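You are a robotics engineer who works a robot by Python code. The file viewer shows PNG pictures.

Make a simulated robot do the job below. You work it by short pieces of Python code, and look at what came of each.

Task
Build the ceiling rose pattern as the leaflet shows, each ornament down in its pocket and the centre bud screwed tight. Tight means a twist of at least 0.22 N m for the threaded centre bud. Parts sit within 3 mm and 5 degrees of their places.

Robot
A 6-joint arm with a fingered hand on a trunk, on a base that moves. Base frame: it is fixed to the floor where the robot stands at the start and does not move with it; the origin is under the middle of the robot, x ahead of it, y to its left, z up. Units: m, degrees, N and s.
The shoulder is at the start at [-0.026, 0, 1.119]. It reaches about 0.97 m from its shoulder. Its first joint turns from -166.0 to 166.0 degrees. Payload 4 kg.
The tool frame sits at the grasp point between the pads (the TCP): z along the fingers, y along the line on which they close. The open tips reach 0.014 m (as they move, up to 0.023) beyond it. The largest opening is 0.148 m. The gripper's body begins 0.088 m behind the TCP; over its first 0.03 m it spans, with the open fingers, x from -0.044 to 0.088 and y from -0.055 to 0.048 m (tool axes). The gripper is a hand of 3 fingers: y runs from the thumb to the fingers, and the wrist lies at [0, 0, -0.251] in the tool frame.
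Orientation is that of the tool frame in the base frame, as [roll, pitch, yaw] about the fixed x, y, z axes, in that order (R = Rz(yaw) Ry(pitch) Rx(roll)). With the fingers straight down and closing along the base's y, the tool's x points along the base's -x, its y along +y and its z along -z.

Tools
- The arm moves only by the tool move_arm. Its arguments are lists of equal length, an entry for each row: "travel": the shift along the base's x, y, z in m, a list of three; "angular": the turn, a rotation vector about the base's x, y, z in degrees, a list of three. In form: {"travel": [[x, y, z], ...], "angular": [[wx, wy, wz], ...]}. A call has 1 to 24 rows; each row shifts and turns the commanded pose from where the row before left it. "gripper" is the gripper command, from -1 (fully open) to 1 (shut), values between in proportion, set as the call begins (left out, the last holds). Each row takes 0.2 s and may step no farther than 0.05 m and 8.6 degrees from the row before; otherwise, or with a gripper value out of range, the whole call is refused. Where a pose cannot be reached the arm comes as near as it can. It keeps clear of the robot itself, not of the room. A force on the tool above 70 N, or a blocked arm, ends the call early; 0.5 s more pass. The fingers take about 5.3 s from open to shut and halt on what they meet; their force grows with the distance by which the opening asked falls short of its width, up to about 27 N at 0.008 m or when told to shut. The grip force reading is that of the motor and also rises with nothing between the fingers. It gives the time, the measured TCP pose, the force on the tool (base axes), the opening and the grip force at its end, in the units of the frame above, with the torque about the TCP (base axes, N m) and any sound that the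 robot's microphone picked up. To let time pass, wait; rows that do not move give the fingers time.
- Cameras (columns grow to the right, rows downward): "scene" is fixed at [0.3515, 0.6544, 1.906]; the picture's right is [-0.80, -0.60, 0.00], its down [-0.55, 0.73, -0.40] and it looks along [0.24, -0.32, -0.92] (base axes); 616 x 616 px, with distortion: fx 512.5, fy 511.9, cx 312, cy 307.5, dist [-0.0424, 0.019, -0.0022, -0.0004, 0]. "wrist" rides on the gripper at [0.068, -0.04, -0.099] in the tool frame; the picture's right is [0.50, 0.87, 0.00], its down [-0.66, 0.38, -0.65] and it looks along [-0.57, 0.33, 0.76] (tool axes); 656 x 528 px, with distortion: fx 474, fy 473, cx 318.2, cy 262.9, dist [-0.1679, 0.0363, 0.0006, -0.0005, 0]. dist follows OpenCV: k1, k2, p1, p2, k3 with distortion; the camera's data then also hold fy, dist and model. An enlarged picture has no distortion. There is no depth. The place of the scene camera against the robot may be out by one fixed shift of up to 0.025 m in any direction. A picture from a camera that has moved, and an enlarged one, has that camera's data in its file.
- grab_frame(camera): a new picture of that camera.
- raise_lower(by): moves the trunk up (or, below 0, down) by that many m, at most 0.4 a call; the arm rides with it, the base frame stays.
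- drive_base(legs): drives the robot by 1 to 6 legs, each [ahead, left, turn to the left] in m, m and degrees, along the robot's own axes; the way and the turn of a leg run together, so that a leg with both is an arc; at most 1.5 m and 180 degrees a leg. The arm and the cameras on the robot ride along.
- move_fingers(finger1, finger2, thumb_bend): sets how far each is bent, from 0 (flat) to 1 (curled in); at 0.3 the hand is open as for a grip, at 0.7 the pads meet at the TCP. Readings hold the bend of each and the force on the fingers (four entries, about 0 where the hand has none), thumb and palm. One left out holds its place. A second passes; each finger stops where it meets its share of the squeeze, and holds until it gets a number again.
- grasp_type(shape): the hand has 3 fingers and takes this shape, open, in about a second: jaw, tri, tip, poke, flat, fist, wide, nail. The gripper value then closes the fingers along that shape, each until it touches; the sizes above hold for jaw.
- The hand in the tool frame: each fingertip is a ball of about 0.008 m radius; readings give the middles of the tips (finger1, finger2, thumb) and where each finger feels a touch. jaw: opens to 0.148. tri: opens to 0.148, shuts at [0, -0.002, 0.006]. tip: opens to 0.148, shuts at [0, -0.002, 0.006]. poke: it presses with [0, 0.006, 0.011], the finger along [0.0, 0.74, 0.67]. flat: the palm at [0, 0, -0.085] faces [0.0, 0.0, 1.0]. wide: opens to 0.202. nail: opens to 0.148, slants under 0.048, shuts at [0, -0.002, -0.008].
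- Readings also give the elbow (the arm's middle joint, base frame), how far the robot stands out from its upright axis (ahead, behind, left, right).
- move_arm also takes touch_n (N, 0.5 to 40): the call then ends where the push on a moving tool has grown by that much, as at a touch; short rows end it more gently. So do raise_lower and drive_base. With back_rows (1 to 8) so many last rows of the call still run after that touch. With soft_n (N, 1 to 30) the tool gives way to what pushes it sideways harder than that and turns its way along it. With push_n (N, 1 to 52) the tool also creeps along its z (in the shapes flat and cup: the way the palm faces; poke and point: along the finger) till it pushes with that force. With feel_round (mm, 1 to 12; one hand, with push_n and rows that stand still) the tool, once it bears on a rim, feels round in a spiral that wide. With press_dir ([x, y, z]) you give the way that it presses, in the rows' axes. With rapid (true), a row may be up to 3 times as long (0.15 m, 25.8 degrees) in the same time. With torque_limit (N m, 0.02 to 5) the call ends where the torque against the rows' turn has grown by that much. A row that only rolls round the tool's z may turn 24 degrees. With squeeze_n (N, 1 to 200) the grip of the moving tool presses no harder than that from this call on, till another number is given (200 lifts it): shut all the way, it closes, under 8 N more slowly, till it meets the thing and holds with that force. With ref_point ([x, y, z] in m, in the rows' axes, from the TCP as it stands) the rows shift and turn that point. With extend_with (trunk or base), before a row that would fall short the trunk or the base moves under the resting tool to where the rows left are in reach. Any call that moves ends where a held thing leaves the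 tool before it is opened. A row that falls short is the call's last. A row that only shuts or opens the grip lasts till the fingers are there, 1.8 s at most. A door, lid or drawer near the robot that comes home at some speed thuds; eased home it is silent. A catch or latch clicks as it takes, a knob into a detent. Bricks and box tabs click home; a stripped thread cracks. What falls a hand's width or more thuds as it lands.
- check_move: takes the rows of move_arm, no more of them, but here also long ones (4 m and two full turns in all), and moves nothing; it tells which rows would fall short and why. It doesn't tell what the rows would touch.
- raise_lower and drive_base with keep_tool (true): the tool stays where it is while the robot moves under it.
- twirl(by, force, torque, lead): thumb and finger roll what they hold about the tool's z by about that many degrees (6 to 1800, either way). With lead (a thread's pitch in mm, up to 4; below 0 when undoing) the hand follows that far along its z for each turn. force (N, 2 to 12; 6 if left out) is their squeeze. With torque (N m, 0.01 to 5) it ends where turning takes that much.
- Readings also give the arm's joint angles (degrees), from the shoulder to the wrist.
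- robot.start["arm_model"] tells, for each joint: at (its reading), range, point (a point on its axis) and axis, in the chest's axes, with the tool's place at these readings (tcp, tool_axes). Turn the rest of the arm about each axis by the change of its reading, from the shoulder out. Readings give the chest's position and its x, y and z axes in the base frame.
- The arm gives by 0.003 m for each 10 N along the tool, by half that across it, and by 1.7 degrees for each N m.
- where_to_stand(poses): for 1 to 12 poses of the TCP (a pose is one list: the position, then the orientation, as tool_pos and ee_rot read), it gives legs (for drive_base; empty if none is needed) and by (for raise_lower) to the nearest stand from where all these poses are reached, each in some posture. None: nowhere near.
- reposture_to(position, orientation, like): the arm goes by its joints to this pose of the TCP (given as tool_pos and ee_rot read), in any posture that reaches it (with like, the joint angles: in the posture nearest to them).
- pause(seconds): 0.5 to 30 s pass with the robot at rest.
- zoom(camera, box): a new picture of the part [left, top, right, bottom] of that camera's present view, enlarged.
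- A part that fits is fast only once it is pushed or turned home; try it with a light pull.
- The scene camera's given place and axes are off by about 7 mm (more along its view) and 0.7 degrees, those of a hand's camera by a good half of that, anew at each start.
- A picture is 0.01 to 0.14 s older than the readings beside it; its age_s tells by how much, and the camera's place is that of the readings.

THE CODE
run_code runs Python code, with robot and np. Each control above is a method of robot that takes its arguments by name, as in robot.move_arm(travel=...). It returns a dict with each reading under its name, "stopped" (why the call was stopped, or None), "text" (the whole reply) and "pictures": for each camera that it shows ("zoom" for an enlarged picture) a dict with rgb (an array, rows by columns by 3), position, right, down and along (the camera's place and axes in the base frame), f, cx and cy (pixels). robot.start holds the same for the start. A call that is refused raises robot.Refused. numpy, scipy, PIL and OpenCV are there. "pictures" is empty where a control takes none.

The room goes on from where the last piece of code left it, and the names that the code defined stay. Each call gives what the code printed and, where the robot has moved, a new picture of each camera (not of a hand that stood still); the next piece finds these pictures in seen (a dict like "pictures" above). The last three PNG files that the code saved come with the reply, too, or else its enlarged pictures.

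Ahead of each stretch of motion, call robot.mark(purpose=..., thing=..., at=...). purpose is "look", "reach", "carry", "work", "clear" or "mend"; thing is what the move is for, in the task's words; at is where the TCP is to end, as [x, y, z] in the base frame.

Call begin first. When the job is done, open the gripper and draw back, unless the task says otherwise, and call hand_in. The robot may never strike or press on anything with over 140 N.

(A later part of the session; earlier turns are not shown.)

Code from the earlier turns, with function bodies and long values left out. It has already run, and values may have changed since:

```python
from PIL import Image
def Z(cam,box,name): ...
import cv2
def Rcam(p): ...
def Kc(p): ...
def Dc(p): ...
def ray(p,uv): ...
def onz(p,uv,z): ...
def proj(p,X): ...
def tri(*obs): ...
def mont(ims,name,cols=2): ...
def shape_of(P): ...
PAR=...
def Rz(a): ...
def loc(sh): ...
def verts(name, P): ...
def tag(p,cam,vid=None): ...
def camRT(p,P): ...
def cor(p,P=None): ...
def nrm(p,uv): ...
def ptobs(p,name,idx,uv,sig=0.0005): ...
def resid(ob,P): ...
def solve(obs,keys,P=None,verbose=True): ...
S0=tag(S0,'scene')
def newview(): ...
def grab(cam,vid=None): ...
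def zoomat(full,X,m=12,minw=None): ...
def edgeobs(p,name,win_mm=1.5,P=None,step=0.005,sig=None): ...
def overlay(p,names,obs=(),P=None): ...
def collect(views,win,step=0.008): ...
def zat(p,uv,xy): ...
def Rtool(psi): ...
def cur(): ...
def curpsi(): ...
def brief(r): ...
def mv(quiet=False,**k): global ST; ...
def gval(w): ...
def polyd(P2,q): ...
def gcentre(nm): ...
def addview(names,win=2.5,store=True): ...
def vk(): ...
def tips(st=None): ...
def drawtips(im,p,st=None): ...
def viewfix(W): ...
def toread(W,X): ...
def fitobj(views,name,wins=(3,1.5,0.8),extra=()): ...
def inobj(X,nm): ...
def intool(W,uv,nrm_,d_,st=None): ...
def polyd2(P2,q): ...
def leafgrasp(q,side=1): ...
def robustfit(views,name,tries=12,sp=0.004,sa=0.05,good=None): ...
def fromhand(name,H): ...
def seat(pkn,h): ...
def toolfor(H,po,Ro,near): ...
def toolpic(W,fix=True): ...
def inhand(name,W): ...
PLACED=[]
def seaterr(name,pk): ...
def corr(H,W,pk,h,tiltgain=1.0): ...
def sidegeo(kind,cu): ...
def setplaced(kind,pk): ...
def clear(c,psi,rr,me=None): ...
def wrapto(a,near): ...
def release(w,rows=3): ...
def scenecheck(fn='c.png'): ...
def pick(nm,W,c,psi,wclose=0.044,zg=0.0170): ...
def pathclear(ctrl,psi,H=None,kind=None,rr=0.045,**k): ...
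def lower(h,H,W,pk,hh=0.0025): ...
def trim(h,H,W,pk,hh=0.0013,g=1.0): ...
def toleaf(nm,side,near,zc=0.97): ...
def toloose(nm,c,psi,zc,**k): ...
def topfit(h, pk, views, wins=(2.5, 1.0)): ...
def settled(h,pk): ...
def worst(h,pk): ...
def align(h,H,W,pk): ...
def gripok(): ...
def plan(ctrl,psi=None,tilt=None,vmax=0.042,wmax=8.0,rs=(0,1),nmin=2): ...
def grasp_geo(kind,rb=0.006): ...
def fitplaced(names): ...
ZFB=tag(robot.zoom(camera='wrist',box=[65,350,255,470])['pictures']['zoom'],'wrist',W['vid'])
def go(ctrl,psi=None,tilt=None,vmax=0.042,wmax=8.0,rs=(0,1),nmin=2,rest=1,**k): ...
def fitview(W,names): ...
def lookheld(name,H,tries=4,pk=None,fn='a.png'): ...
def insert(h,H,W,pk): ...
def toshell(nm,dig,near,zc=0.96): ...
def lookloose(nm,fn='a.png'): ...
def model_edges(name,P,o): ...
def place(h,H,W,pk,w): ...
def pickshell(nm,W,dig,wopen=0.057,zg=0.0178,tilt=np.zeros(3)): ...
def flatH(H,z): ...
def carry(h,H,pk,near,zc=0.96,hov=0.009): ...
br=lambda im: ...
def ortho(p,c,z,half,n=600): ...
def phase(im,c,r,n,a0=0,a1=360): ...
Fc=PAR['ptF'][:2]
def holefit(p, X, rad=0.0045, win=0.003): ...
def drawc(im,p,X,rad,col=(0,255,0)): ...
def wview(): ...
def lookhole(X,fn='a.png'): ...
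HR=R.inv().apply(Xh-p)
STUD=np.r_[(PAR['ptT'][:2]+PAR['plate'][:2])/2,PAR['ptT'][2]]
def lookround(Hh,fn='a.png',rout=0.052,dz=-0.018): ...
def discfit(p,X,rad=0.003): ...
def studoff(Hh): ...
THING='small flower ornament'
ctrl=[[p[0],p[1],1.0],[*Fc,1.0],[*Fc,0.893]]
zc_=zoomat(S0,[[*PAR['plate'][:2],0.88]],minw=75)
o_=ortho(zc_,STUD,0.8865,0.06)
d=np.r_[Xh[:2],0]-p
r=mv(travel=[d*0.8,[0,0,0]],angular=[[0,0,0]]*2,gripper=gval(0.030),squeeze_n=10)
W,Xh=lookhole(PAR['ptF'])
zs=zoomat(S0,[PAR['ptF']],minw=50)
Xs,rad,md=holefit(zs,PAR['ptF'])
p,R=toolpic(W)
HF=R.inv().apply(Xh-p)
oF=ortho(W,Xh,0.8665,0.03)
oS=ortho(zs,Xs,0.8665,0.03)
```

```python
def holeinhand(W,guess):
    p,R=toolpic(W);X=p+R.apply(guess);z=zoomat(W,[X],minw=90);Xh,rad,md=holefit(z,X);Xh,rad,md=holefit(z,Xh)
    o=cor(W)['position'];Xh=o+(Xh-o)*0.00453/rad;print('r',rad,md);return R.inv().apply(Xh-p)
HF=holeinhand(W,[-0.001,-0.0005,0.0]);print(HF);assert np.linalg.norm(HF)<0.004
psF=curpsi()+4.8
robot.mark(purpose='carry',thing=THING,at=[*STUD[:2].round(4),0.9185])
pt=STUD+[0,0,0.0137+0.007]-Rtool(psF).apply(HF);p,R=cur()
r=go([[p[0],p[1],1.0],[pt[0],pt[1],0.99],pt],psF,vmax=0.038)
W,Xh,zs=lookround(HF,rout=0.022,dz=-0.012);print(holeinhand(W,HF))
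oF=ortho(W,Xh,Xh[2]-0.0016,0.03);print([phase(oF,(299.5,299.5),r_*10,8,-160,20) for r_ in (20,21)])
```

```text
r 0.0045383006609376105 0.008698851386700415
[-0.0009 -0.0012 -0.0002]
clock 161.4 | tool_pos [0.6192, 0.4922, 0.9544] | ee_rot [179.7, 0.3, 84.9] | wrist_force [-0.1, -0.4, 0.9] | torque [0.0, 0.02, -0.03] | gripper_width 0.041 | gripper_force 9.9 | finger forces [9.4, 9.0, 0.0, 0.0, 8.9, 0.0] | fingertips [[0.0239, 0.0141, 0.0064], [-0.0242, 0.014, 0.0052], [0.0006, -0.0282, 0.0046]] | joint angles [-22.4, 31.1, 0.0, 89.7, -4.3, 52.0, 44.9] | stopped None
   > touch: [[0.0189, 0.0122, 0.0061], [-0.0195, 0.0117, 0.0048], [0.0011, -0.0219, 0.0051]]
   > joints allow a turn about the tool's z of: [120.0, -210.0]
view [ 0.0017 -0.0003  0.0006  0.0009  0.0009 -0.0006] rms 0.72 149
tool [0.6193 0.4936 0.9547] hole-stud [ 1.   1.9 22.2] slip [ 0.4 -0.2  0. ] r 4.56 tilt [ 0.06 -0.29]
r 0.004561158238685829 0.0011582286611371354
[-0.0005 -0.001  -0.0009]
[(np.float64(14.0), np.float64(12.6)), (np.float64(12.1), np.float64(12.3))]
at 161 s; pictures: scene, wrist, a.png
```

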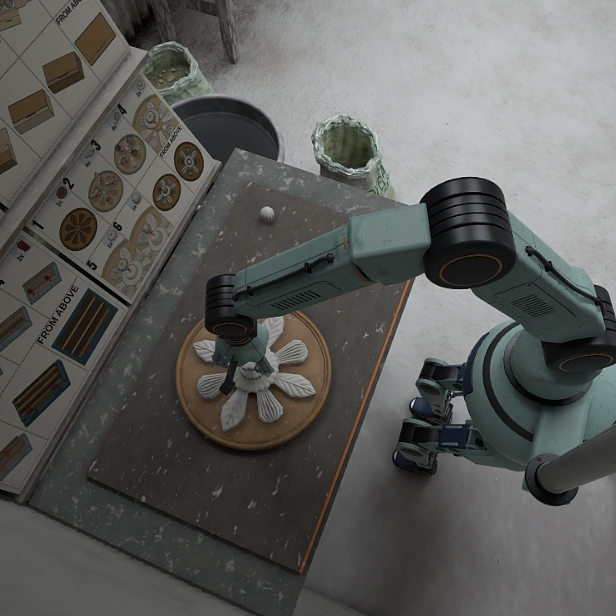

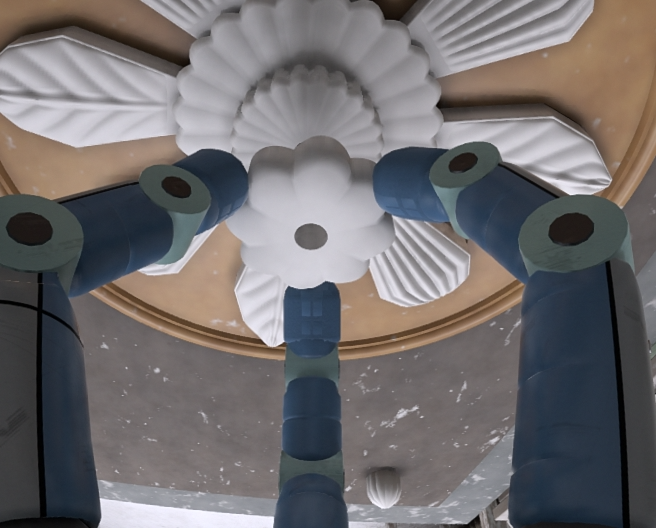

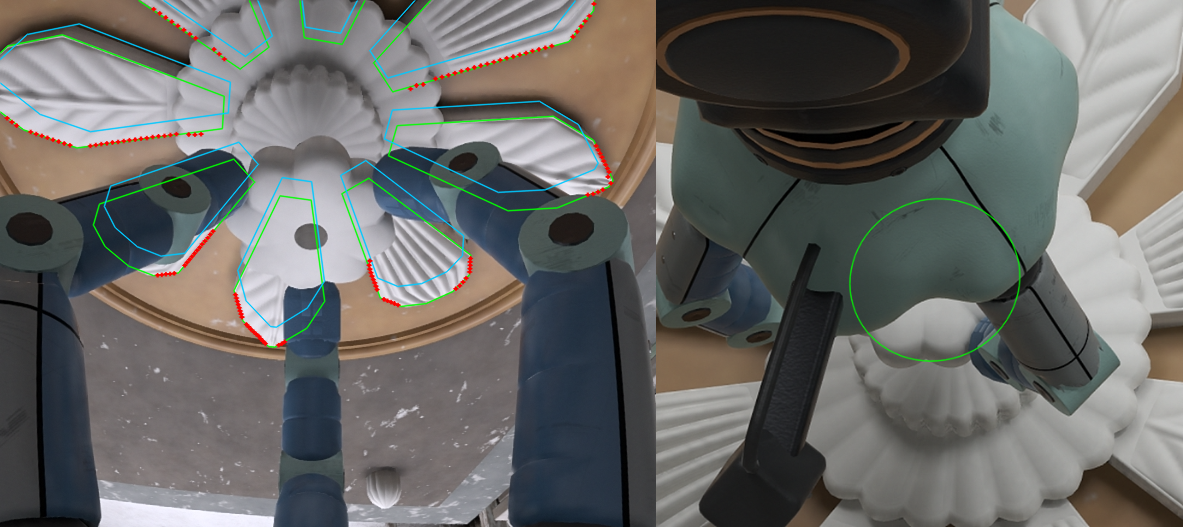

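```python
d=np.array([-0.0009,-0.0021])*0.85
T=[[d[0],d[1],-0.003],[0,0,-0.003],[0,0,-0.002],[0,0,-0.002],[0,0,-0.003],[0,0,-0.005],[0,0,-0.004]]
r=mv(travel=T,angular=np.zeros((len(T),3)),touch_n=5)
if not r['stopped']:
    HF=np.array([-0.0007,-0.001,-0.0005]);d=studoff(HF)
    if np.linalg.norm(d[:2])<0.0012:
        T=[[d[0]*.9,d[1]*.9,-0.003],[0,0,-0.004],[0,0,-0.003],[0,0,-0.002]]+[[0,0,-0.0012]]*4
        r=mv(travel=T,angular=np.zeros((len(T),3)),touch_n=4)
W,Xh,zs=lookround(HF,rout=0.022,dz=-0.012)
```

```text
clock 163.2 | tool_pos [0.6191, 0.4894, 0.9329] | ee_rot [179.8, 0.3, 84.9] | wrist_force [-0.6, 2.3, 0.5] | torque [0.01, -0.01, -0.02] | gripper_width 0.0415 | gripper_force 9.7 | finger forces [10.1, 7.7, 0.0, 0.1, 9.4, 0.0] | fingertips [[0.0248, 0.0133, 0.0066], [-0.0242, 0.014, 0.0052], [0.0006, -0.0282, 0.0046]] | joint angles [-22.0, 32.6, 0.0, 91.1, -4.3, 49.2, 44.7] | stopped None
   > touch: [[0.0206, 0.0109, 0.006], [-0.0195, 0.0106, 0.0054], [0.0007, -0.022, 0.0052]]
   > joints allow a turn about the tool's z of: [120.0, -210.0]
view [ 0.0016 -0.0011  0.0005  0.0021  0.0007 -0.0001] rms 0.55 148
stud-hole [-0.07  0.87 -0.7 ] 0.004559885113715162 0.0029802679953522863
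clock 165.6 | tool_pos [0.6174, 0.4902, 0.9183] | ee_rot [179.8, 0.3, 84.9] | wrist_force [0.7, 0.1, 1.3] | torque [0.04, -0.02, 0.02] | gripper_width 0.0417 | gripper_force 9.8 | finger forces [9.3, 9.7, 0.0, 0.0, 9.5, 0.0] | fingertips [[0.0237, 0.0137, 0.0045], [-0.0242, 0.014, 0.0052], [0.0006, -0.0282, 0.0046]] | joint angles [-22.0, 34.0, 0.0, 91.3, -4.4, 47.5, 45.0] | stopped stopped in row 8: the force on the tool changed by as much as was asked; the commanded pose now lies on the row's line, as far along as the tool got
   > touch: [[0.0194, 0.0111, 0.0046], [-0.0203, 0.0105, 0.0044], [0.0011, -0.0213, 0.005]]
   > joints allow a turn about the tool's z of: [120.0, -210.0]
   > stopped in row 8: the force on the tool changed by as much as was asked; the commanded pose now lies on the row's line, as far along as the tool got
view [ 0.0006 -0.0006  0.      0.0012  0.0001 -0.0003] rms 0.62 135
tool [0.6183 0.4911 0.918 ] hole-stud [ -0.1  -0.6 -14.2] slip [ 0.2 -0.3  0. ] r 4.58 tilt [ 0.   -0.19]
at 166 s; pictures: scene, wrist, b.png, a.png
```

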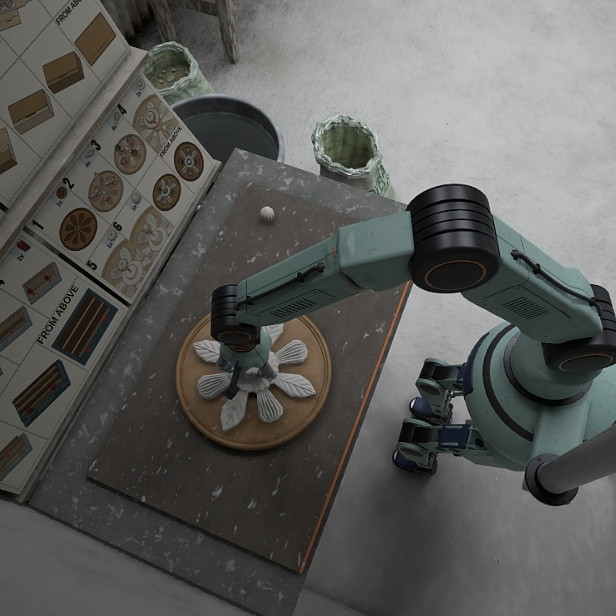

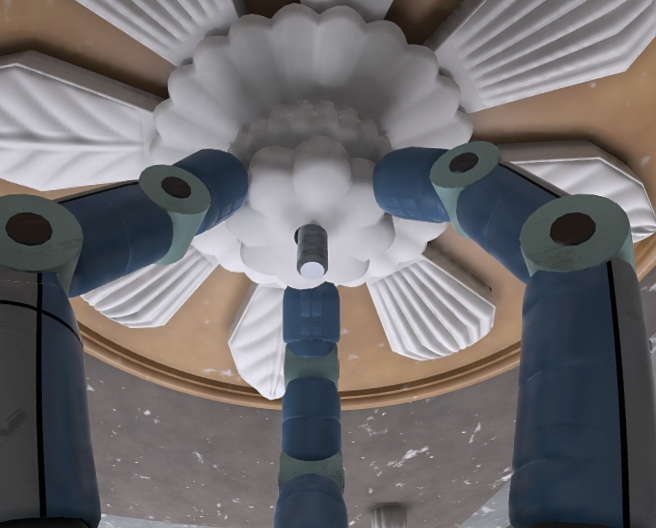

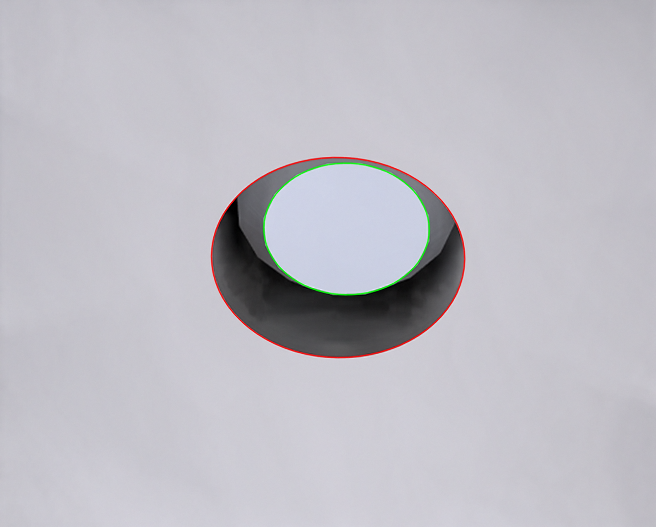

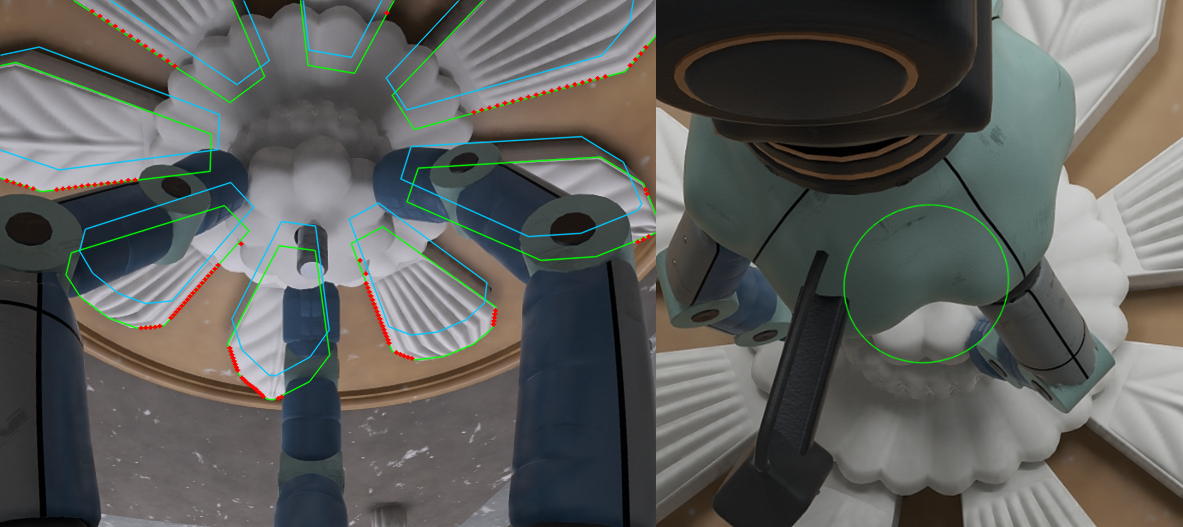

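```python
BUD=np.array([0.8388,0.1750,0.8882])
im=ZFB['rgb'].copy()
for hh,rr in ((0,.013),(.006,.017),(.012,.017),(.018,.017),(.026,.011)): drawc(im,ZFB,[*BUD[:2],0.8544+hh],rr)
Image.fromarray(im).save('b.png')
release(0.052,rows=2)
p,R=cur();robot.mark(purpose='clear',thing=THING,at=(p+[0.012,-0.016,0.055]).round(4).tolist())
r=go([p+[0,0,0.04],p+[0.012,-0.016,0.055]],nmin=5,rest=0)
THING='centre bud'
robot.mark(purpose='reach',thing=THING,at=[*BUD[:2].round(4),0.8724])
ST=robot.grasp_type(shape='tip');print(ST['text'])
```

```text
clock 167.1 | tool_pos [0.618, 0.4914, 0.9192] | ee_rot [179.7, 0.3, 84.9] | wrist_force [-0.3, 0.1, 0.6] | torque [-0.01, 0.0, 0.01] | gripper_width 0.0528 | gripper_force 0.0 | finger forces [0.0, 0.0, 0.1, 0.1, 0.0, 0.0] | fingertips [[0.0287, 0.0165, 0.006], [-0.0294, 0.0174, 0.0064], [-0.0002, -0.0345, 0.0054]] | joint angles [-22.2, 33.8, 0.0, 91.4, -4.5, 47.6, 45.1] | stopped None
   > joints allow a turn about the tool's z of: [120.0, -210.0]
clock 168.4 | tool_pos [0.6289, 0.4757, 0.9749] | ee_rot [-179.8, -0.1, 84.9] | wrist_force [-0.3, -0.3, -0.1] | torque [0.0, -0.03, -0.02] | gripper_width 0.0528 | gripper_force 0.2 | finger forces [0.1, 0.0, 0.0, 0.1, 0.1, 0.0] | fingertips [[0.0287, 0.0165, 0.006], [-0.0294, 0.0174, 0.0064], [-0.0002, -0.0345, 0.0054]] | joint angles [-20.1, 29.2, 0.0, 89.2, -3.1, 54.2, 41.9] | stopped None
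   > joints allow a turn about the tool's z of: [130.0, -210.0]
clock: 169.3
tool_pos: [0.629, 0.476, 0.9746]
ee_rot: [-179.9, -0.1, 84.9]
wrist_force: [0.4, -0.8, 0.1]
torque: [0.02, -0.01, 0.0]
gripper_width: 0.1372
gripper_force: 0.0
shape: tip
bend: [0.31, 0.31, 0.33]
finger forces: [0.0, 0.1, 0.1, 0.1, 0.0, 0.0]
fingertips: [[0.0697, 0.0398, 0.006], [-0.0695, 0.0411, 0.0059], [0.0002, -0.0812, 0.0053]]
joint angles: [-20.1, 29.2, 0.0, 89.2, -3.2, 54.2, 41.9]
elbow: [0.3864, 0.2945, 1.3967]
trunk travel left (down, up): [-0.269, 0.047]
robot x, y, heading: [0.1942, 0.1703, 15.3]
stands out: [0.572, 0.282, 0.349, 0.26]
chest position: [0.1418, 0.1534, 1.1235]
chest axes: [[0.9568, 0.256, -0.138], [-0.2585, 0.966, 0.0], [0.1333, 0.0357, 0.9904]]
stops so far: 1
at 170 s; pictures: scene, wrist, b.png
```

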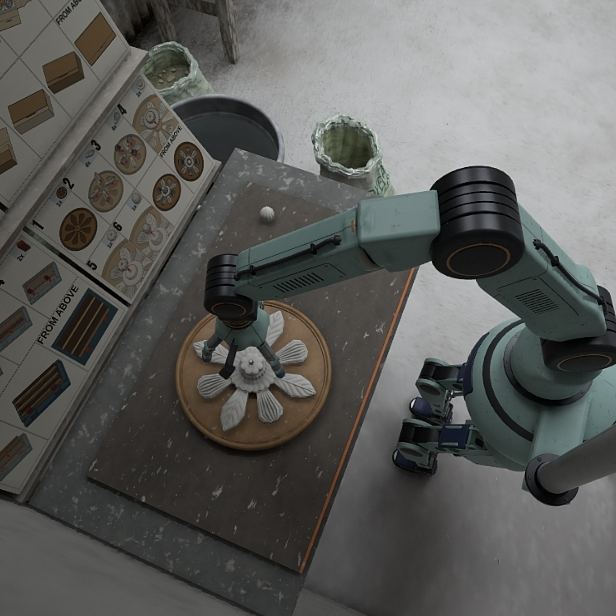

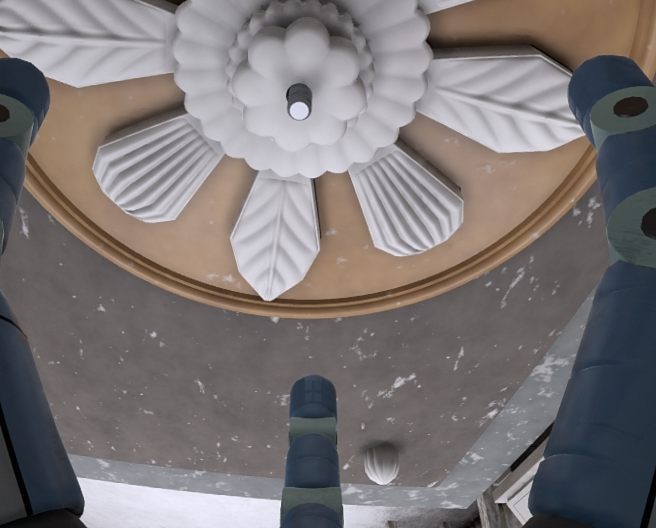

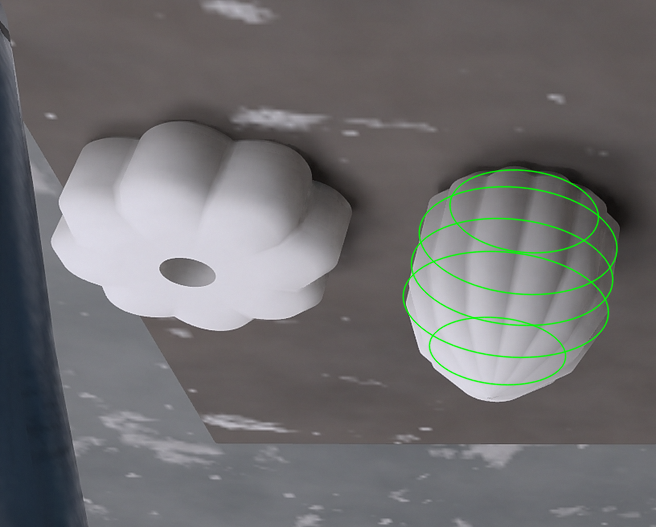

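```python
W=grab('wrist',newview());fitview(W,PLACED);z=zoomat(W,[STUD],minw=150);Xs,rs_,md=discfit(z,STUD);print((Xs-STUD)*1000,rs_)
r=go([[*BUD[:2],0.975],[*BUD[:2],0.912]],0,nmin=17,gripper=gval(0.048))
print(r['text'])
W=wview();z=zoomat(W,[BUD-[0,0,0.015]],minw=160);im=z['rgb'].copy()
for hh,rr in ((0,.0135),(.012,.017),(.0338,.0003)): drawc(im,z,[*BUD[:2],0.8544+hh],rr)
Image.fromarray(im).save('a.png')
def centrecheck(fn='c.png'):
    zc_=zoomat(S0,[[*PAR['plate'][:2],0.9]],minw=70);o_=ortho(zc_,STUD,0.8865,0.06);print('R',[phase(o_,(299.5,299.5),r_*5,24) for r_ in (50,51)])
    oF=ortho(zc_,STUD,0.9165,0.03)
    for a in np.radians(np.arange(0,180,45))+PAR['plate'][2]:
        d=np.array([np.cos(a),-np.sin(a)])*299;cv2.line(oF,tuple(np.int32(300-d)),tuple(np.int32(300+d)),(255,0,0),1)
    mont([o_,np.uint8(np.clip((oF-70.0)*2.5,0,255))],fn)
centrecheck()
```

```text
view [ 0.0008 -0.0003 -0.0012  0.0004  0.0003 -0.0003] rms 0.47 180
[0.3267 0.2011 0.    ] 0.002981833978118518
clock 173.3 | tool_pos [0.8389, 0.1721, 0.9111] | ee_rot [180.0, 0.0, -179.9] | wrist_force [0.5, 1.0, -0.6] | torque [0.01, -0.04, 0.02] | gripper_width 0.0482 | gripper_force 0.1 | finger forces [0.0, 0.0, 0.0, 0.0, 0.0, 0.1] | fingertips [[0.0284, 0.016, 0.0051], [-0.0273, 0.0163, 0.0067], [-0.0002, -0.0317, 0.0059]] | joint angles [14.2, 51.7, 0.0, 56.4, 2.1, 64.4, -90.1] | stopped None
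   > joints allow a turn about the tool's z of: [260.0, -80.0]
clock: 173.3
tool_pos: [0.8389, 0.1721, 0.9111]
ee_rot: [180.0, 0.0, -179.9]
wrist_force: [0.5, 1.0, -0.6]
torque: [0.01, -0.04, 0.02]
gripper_width: 0.0482
gripper_force: 0.1
shape: tip
bend: [0.57, 0.57, 0.57]
finger forces: [0.0, 0.0, 0.0, 0.0, 0.0, 0.1]
fingertips: [[0.0284, 0.016, 0.0051], [-0.0273, 0.0163, 0.0067], [-0.0002, -0.0317, 0.0059]]
joint angles: [14.2, 51.7, 0.0, 56.4, 2.1, 64.4, -90.1]
elbow: [0.5102, 0.1732, 1.2751]
joints allow a turn about the tool's z of: [260.0, -80.0]
trunk travel left (down, up): [-0.269, 0.047]
robot x, y, heading: [0.1942, 0.1703, 15.3]
stands out: [0.692, 0.282, 0.349, 0.26]
chest position: [0.1418, 0.1534, 1.1235]
chest axes: [[0.9568, 0.256, -0.138], [-0.2585, 0.966, 0.0], [0.1333, 0.0357, 0.9904]]
stops so far: 1
R [(np.float64(-0.2), np.float64(6.6)), (np.float64(-0.2), np.float64(9.7))]
at 173 s; pictures: scene, wrist, a.png, c.png
```

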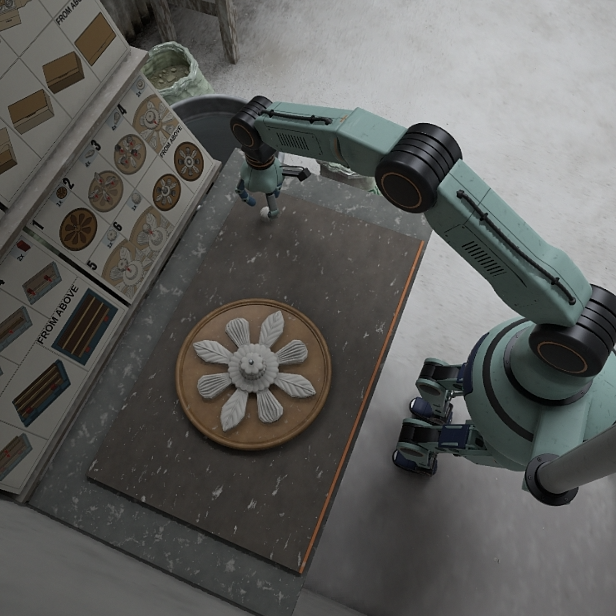

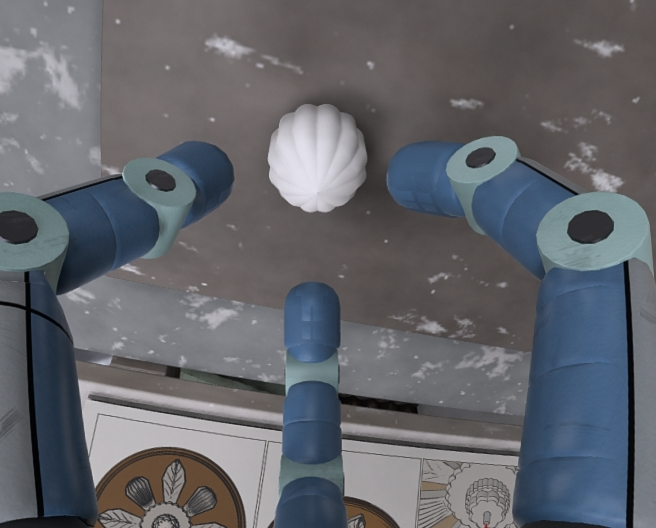

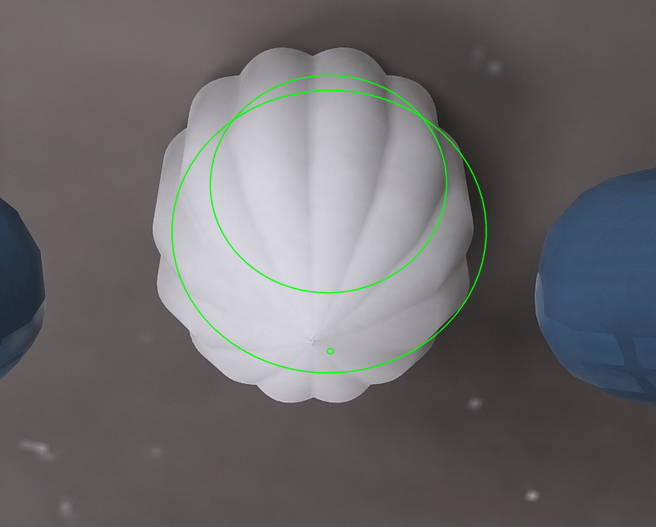

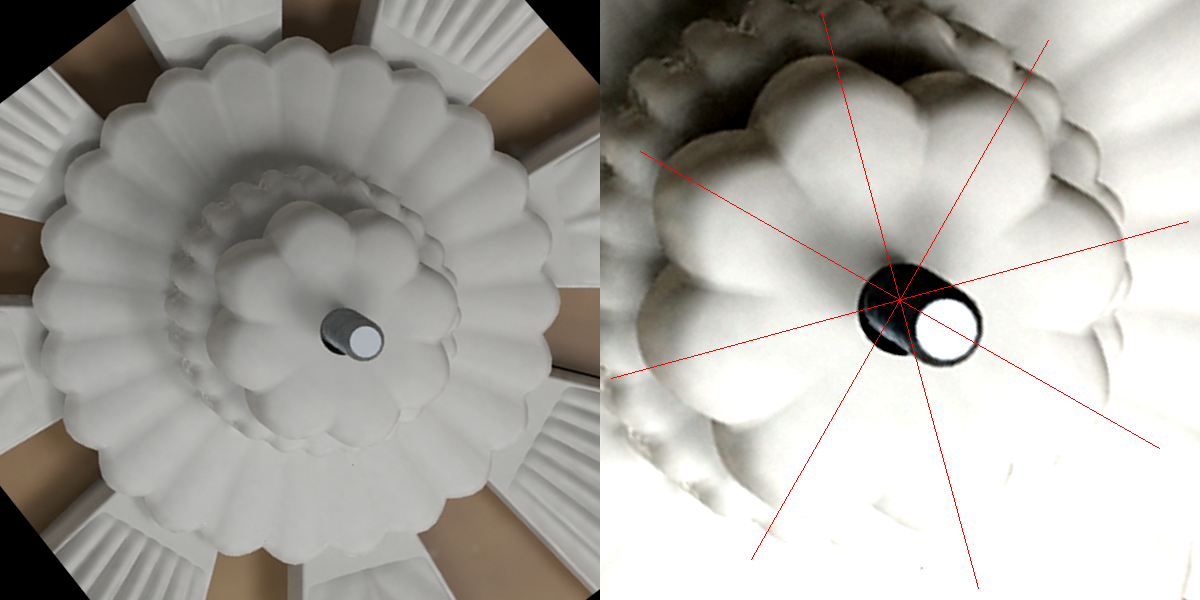

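```python
Xb=onz(cor(z),(313,341),BUD[2]);p,R=toolpic(W);d=np.r_[Xb[:2],0.8722]-p;print(Xb,p,d)
r=mv(travel=[d*[.5,.5,.15],d*[.5,.5,.3],d*[0,0,.28],d*[0,0,.19],d*[0,0,.08]],angular=np.zeros((5,3)),gripper=gval(0.043))
r=mv(travel=[[0,0,np.clip(0.8722-r['tool_pos'][2],-0.002,0.002)*0.6],[0,0,0]],angular=[[0,0,0]]*2,gripper=gval(0.021),squeeze_n=10)
W=wview();z=zoomat(W,[BUD-[0,0,0.015]],minw=180);zs=zoomat(S0,[BUD],minw=45);print(toolpic(W))
im=z['rgb'].copy();im2=zs['rgb'].copy()
for hh,rr in ((0,.015),(.012,.017),(.0338,.0003)): drawc(im,z,[*BUD[:2],0.8544+hh],rr);drawc(im2,zs,[*BUD[:2],0.8544+hh],rr)
Image.fromarray(im).save('a.png');Image.fromarray(im2).save('b.png');ZB0=z;WB0=W;ZSB0=zs
```

```text
[0.8387 0.173  0.8882] [0.8379 0.1719 0.9113] [ 0.0007  0.0011 -0.0391]
clock 174.6 | tool_pos [0.8385, 0.1758, 0.8706] | ee_rot [180.0, -0.1, 179.9] | wrist_force [-0.6, -0.7, 1.0] | torque [0.02, 0.01, 0.0] | gripper_width 0.0437 | gripper_force 0.0 | finger forces [0.0, 0.0, 0.0, 0.0, 0.0, 0.0] | fingertips [[0.0251, 0.0155, 0.0058], [-0.026, 0.0152, 0.0053], [0.0001, -0.0294, 0.0058]] | joint angles [13.9, 54.8, 0.0, 56.9, 2.1, 60.8, -89.7] | stopped None
   > joints allow a turn about the tool's z of: [260.0, -80.0]
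clock 175.5 | tool_pos [0.8392, 0.1754, 0.873] | ee_rot [180.0, -0.1, 179.9] | wrist_force [0.2, 0.6, -0.3] | torque [0.01, 0.02, 0.0] | gripper_width 0.0297 | gripper_force 7.8 | finger forces [1.4, 1.5, 0.1, 0.1, 0.1, 0.0] | fingertips [[0.0196, 0.0105, 0.0067], [-0.0188, 0.0103, 0.0073], [0.0002, -0.0251, 0.006]] | joint angles [13.9, 54.6, 0.0, 56.9, 2.1, 60.9, -89.7] | stopped None
   > touch: [[0.0143, 0.0079, 0.0071], [-0.0132, 0.0066, 0.0066], -]
   > joints allow a turn about the tool's z of: [260.0, -80.0]
(array([0.8392, 0.1754, 0.8741]), Rotation.from_matrix(array([[-1.    ,  0.0019, -0.0032],
                            [ 0.0019,  1.    , -0.003 ],
                            [ 0.0032, -0.003 , -1.    ]])))
at 176 s; pictures: scene, wrist, a.png, b.png
```

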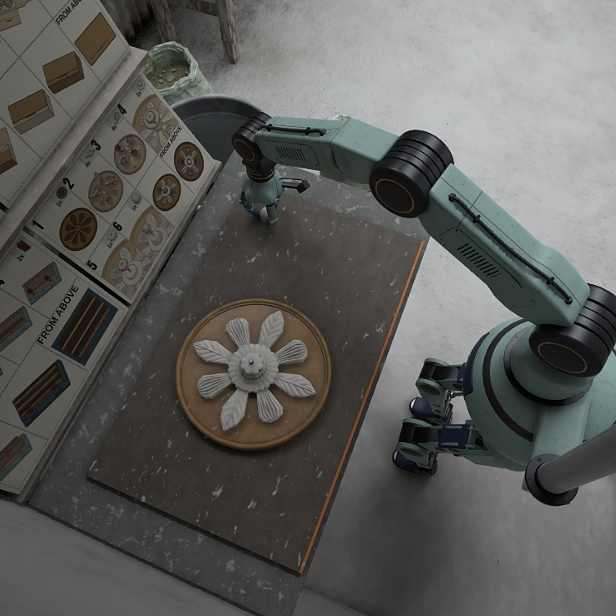

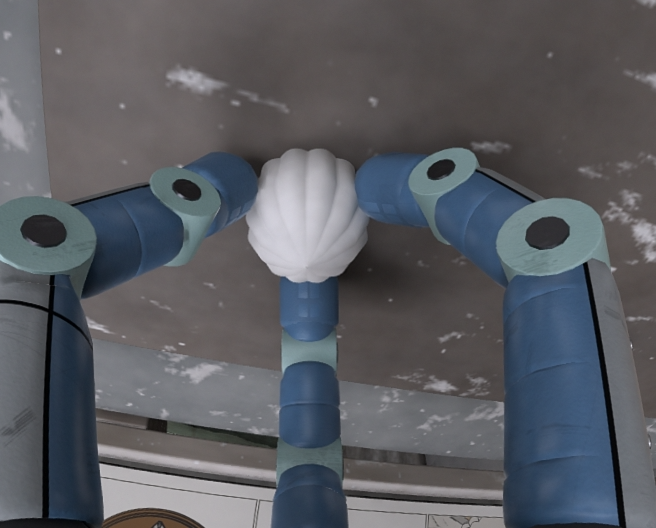

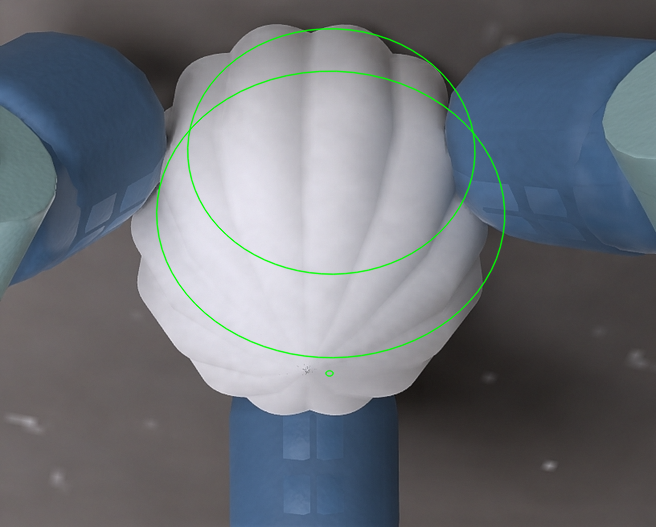

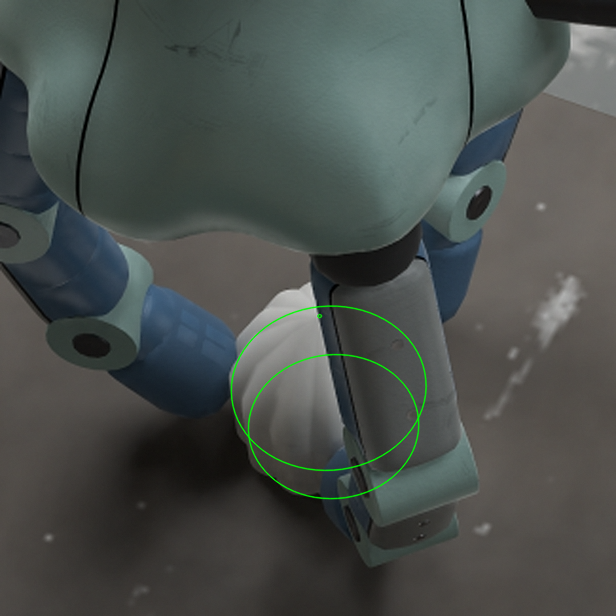

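```python
r=mv(travel=[[0,0,0]]*2,angular=[[0,0,0]]*2)
W=wview();z=zoomat(W,[BUD-[0,0,0.015]],minw=180);print(toolpic(W)[0])
Image.fromarray(z['rgb']).save('a.png');ZB1=z;WB1=W
```

```text
clock 176.1 | tool_pos [0.8392, 0.1751, 0.8726] | ee_rot [180.0, -0.1, 179.9] | wrist_force [0.5, -0.6, -0.2] | torque [0.04, 0.01, 0.01] | gripper_width 0.0314 | gripper_force 9.1 | finger forces [8.4, 8.9, 0.1, 0.0, 7.7, 0.0] | fingertips [[0.0182, 0.0094, 0.0048], [-0.0179, 0.0102, 0.0047], [0.0004, -0.0228, 0.0045]] | joint angles [13.9, 54.6, 0.0, 56.9, 2.1, 60.9, -89.7] | stopped None
   > mean force: [-0.33, -0.04, 0.1]
   > touch: [[0.014, 0.008, 0.0044], [-0.0129, 0.0063, 0.0049], [-0.0005, -0.0169, 0.005]]
   > joints allow a turn about the tool's z of: [260.0, -80.0]
[0.8392 0.1752 0.8738]
at 176 s; pictures: scene, wrist, a.png
```

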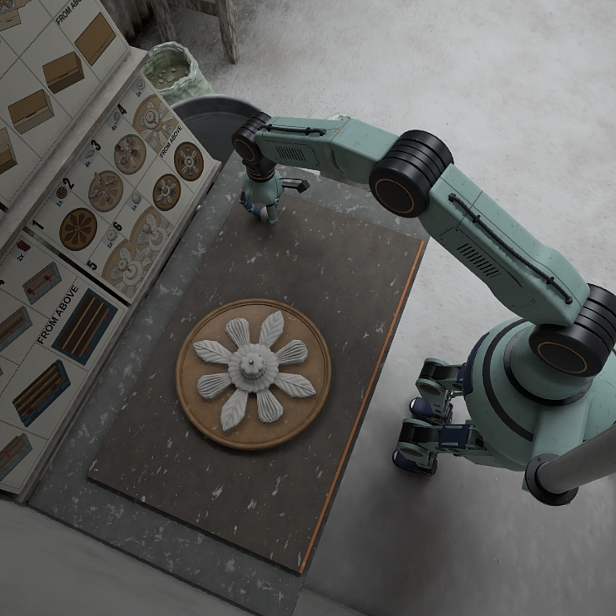

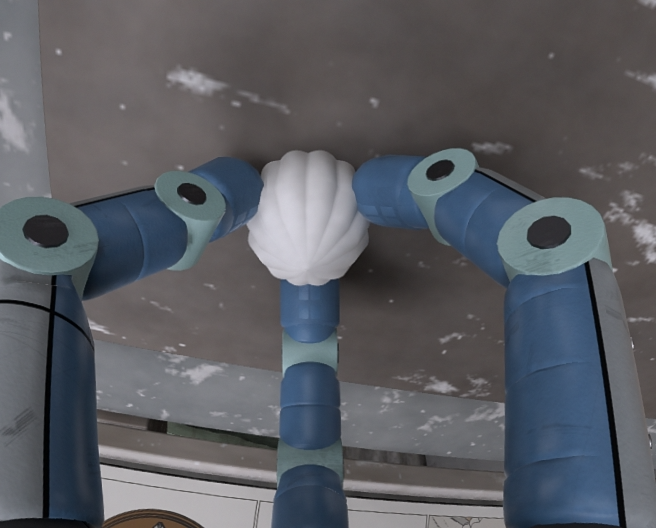

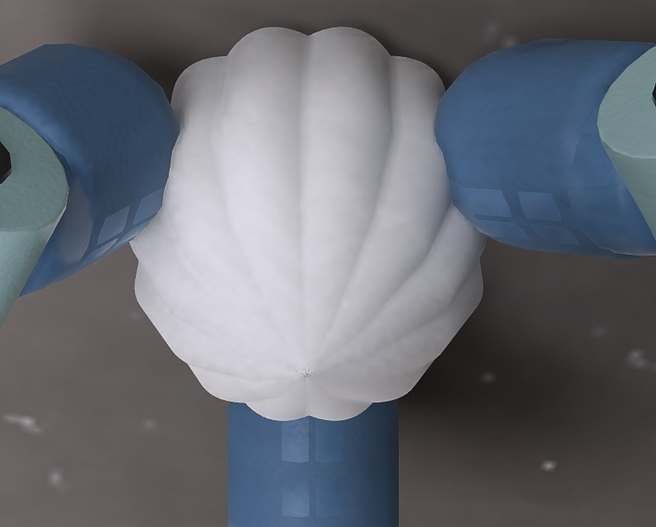

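```python
def apexinhand(z,W,uv,zt=-0.015):
    p,R=toolpic(W);o,d=ray(cor(z),uv);o=R.inv().apply(o-p);d=R.inv().apply(d);return o+d*(zt-o[2])/d[2]
HB=apexinhand(z,W,(305,373));print(HB)
robot.mark(purpose='carry',thing=THING,at=[*STUD[:2].round(4),0.950])
psB=92;pt=STUD+[0,0,0.0338+0.007]-Rtool(psB).apply(HB);p,R=cur()
r=go([[p[0],p[1],0.98],[pt[0],pt[1],0.995],pt],psB,vmax=0.038)
def lookbud(fn='a.png'):
    W=grab('wrist',newview());ep=fitview(W,PLACED);p,R=toolpic(W);X=p+R.apply(HB);z=zoomat(W,[X-[0,0,0.015]],minw=200);im=z['rgb'].copy();drawc(im,z,X,0.0005,(255,0,0));drawc(im,z,[*STUD[:2],X[2]],0.0003)
    B=p+R.apply(HB+[0,0,0.0338]);print('tool',p,ST['tool_pos'],'bottom-stud',((B-STUD)*1000).round(1),'tilt',np.degrees(R.apply([0,0,1])[:2]).round(2))
    zs=zoomat(S0,[STUD],minw=60);mont([im[:527],cv2.resize(drawc(zs['rgb'].copy(),zs,[*STUD[:2],B[2]+0.003],0.017),(527,527))],fn);return W,z,B
W,z,B=lookbud()
```

```text
[-0.0001 -0.0022 -0.015 ]
clock 179.9 | tool_pos [0.615, 0.4905, 0.9595] | ee_rot [-179.9, -0.1, -87.8] | wrist_force [0.8, -0.5, 0.2] | torque [-0.01, -0.01, 0.02] | gripper_width 0.0309 | gripper_force 10.2 | finger forces [8.4, 8.5, 0.0, 0.0, 6.9, 0.0] | fingertips [[0.0188, 0.0117, 0.0053], [-0.0184, 0.0102, 0.0066], [0.0004, -0.0228, 0.0045]] | joint angles [-22.3, 30.2, 0.0, 90.4, -4.0, 52.1, -142.7] | stopped None
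   > touch: [[0.0141, 0.0085, 0.0045], [-0.0126, 0.007, 0.0064], [0.0004, -0.0169, 0.0057]]
   > joints allow a turn about the tool's z of: [310.0, -30.0]
view [ 0.0003  0.001   0.0009  0.0002  0.0006 -0.0008] rms 0.54 124
tool [0.6147 0.4896 0.9597] [0.615, 0.4905, 0.9595] bottom-stud [-0.5 -1.   8.1] tilt [ 0.12 -0.19]
at 180 s; pictures: scene, wrist, a.png
```

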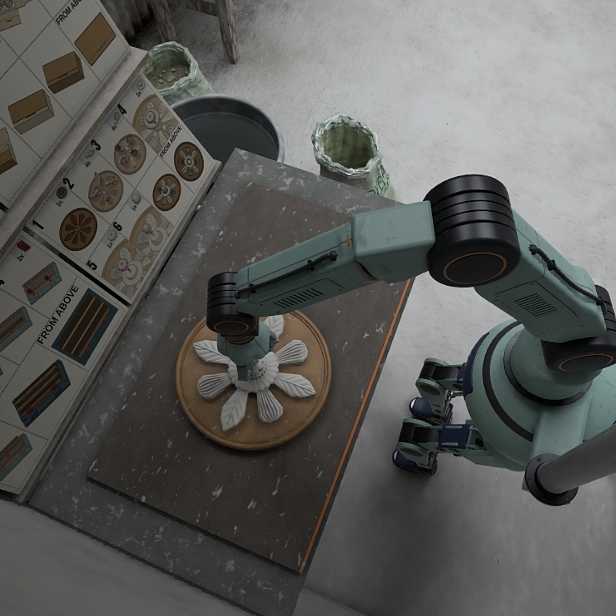

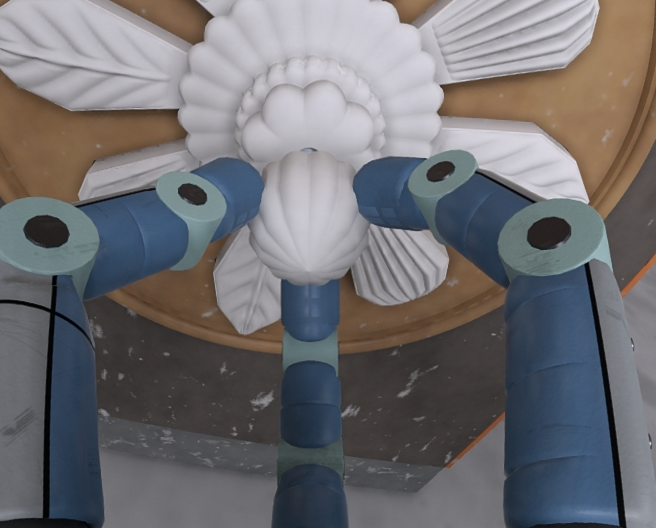

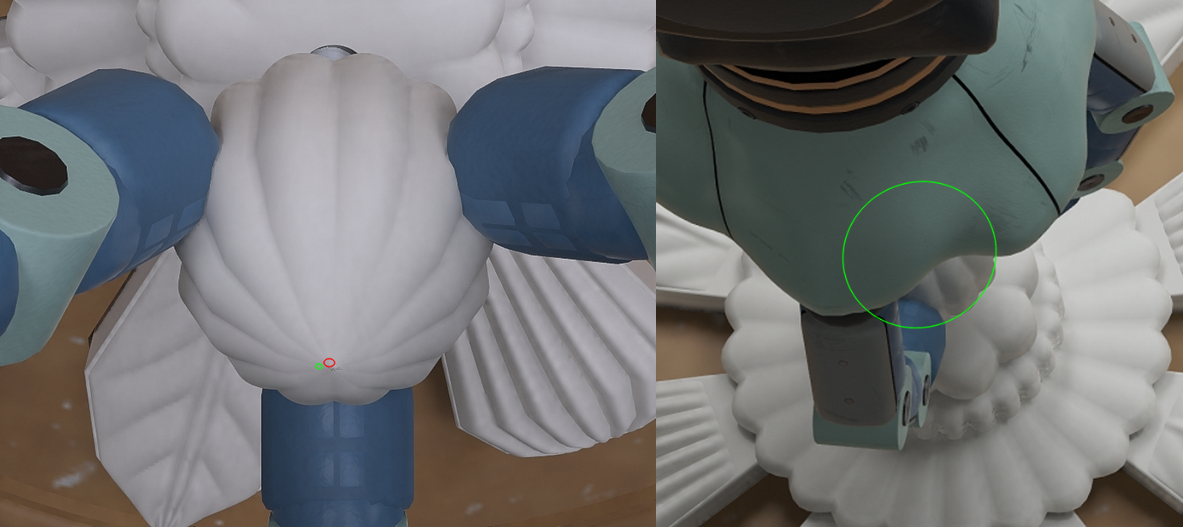

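```python
HB=apexinhand(z,W,(334,369));p,R=toolpic(W);B=p+R.apply(HB+[0,0,0.0338]);d=STUD+[0.0001,0.0001,0]-B;print(HB,d)
r=mv(travel=[[d[0]*.9,d[1]*.9,-0.004],[0,0,-0.002],[0,0,0]],angular=np.zeros((3,3)),quiet=True)
W,z,B=lookbud('b.png');d=STUD+[0.0001,0.0001,0]-B
r=mv(travel=[[d[0]*.8,d[1]*.8,-0.001]]+[[0,0,-0.001]]*7,angular=np.zeros((8,3)),touch_n=3)
W,z,B=lookbud()
```

```text
[-0.0006 -0.0013 -0.015 ] [ 0.0015  0.0006 -0.0081]
view [-0.0001  0.0001  0.0004  0.001   0.0004 -0.0005] rms 0.61 121
tool [0.615  0.4886 0.9534] [0.6178, 0.4892, 0.9532] bottom-stud [-1.1 -1.5  1.9] tilt [ 0.07 -0.18]
clock 182.7 | tool_pos [0.6187, 0.4932, 0.946] | ee_rot [-179.9, -0.1, -88.0] | wrist_force [-0.8, -0.6, -0.3] | torque [0.0, 0.05, 0.01] | gripper_width 0.0311 | gripper_force 10.3 | finger forces [9.4, 9.3, 0.1, 0.0, 7.2, 0.0] | fingertips [[0.0188, 0.0117, 0.0053], [-0.0184, 0.0102, 0.0066], [0.0004, -0.0228, 0.0045]] | joint angles [-22.2, 31.7, 0.0, 90.4, -4.1, 50.7, -142.4] | stopped None
   > touch: [[0.0136, 0.0083, 0.0049], [-0.0128, 0.0081, 0.0062], [-0.0003, -0.0175, 0.0051]]
   > joints allow a turn about the tool's z of: [310.0, -30.0]
view [-0.0001 -0.0006  0.0004  0.0004  0.0003 -0.0008] rms 0.61 123
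tool [0.6162 0.4913 0.9457] [0.6187, 0.4932, 0.946] bottom-stud [ 0.1  1.1 -5.8] tilt [ 0.12 -0.24]
at 183 s; pictures: scene, wrist, b.png, a.png
```

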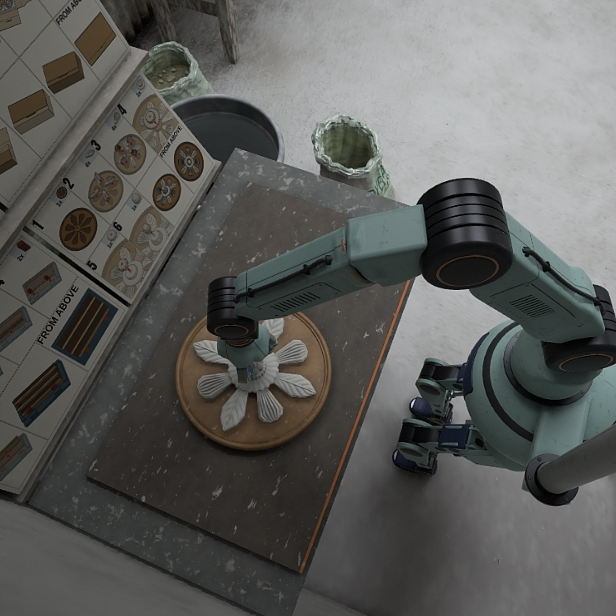

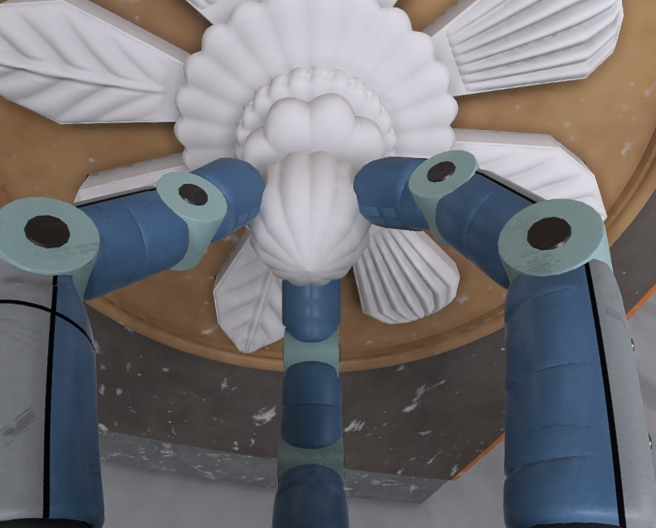

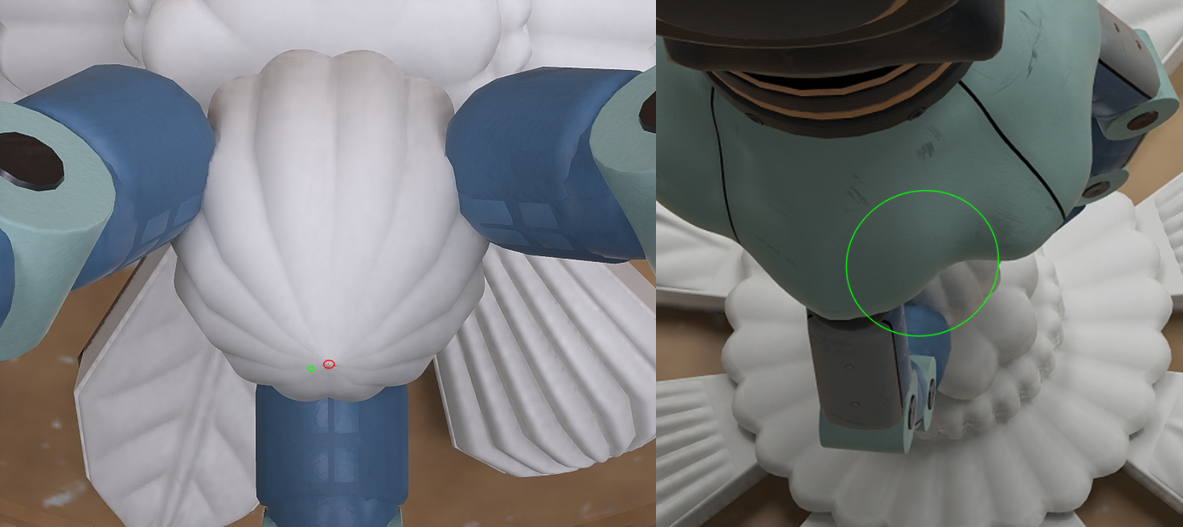

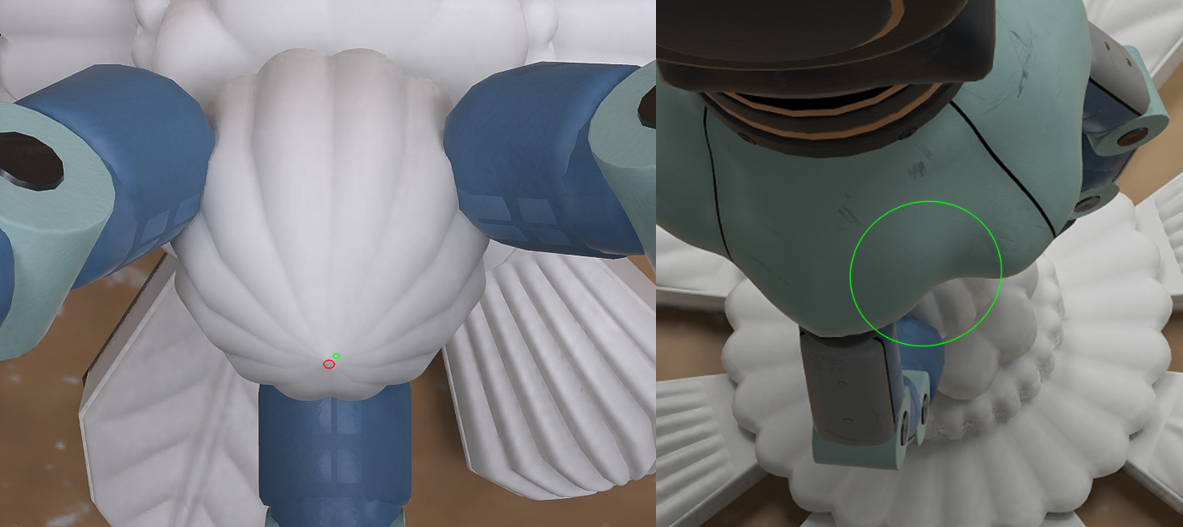

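```python
r=mv(travel=[[0,-0.0005,-0.001]]+[[0,0,-0.001]]*8,angular=np.zeros((9,3)),touch_n=3)
W,z,B=lookbud()
```

```text
clock 184.3 | tool_pos [0.6182, 0.4918, 0.942] | ee_rot [-179.9, -0.1, -88.0] | wrist_force [-1.0, -0.5, 0.1] | torque [-0.01, 0.02, -0.02] | gripper_width 0.031 | gripper_force 10.4 | finger forces [9.1, 9.6, 0.0, 0.1, 6.8, 0.1] | fingertips [[0.0186, 0.012, 0.0045], [-0.0183, 0.0112, 0.0056], [-0.0006, -0.0227, 0.0053]] | joint angles [-22.2, 32.0, 0.0, 90.6, -4.1, 50.2, -142.5] | stopped stopped in row 5: the force on the tool changed by as much as was asked; the commanded pose now lies on the row's line, as far along as the tool got
   > touch: [[0.013, 0.0091, 0.0049], [-0.0138, 0.0079, 0.0062], [0.0002, -0.0176, 0.006]]
   > joints allow a turn about the tool's z of: [310.0, -30.0]
   > stopped in row 5: the force on the tool changed by as much as was asked; the commanded pose now lies on the row's line, as far along as the tool got
view [ 0.0004  0.      0.      0.0009  0.0005 -0.0011] rms 0.54 123
tool [0.6162 0.4907 0.9418] [0.6182, 0.4918, 0.942] bottom-stud [ 0.   0.5 -9.7] tilt [ 0.06 -0.22]
at 184 s; pictures: scene, wrist, a.png
```

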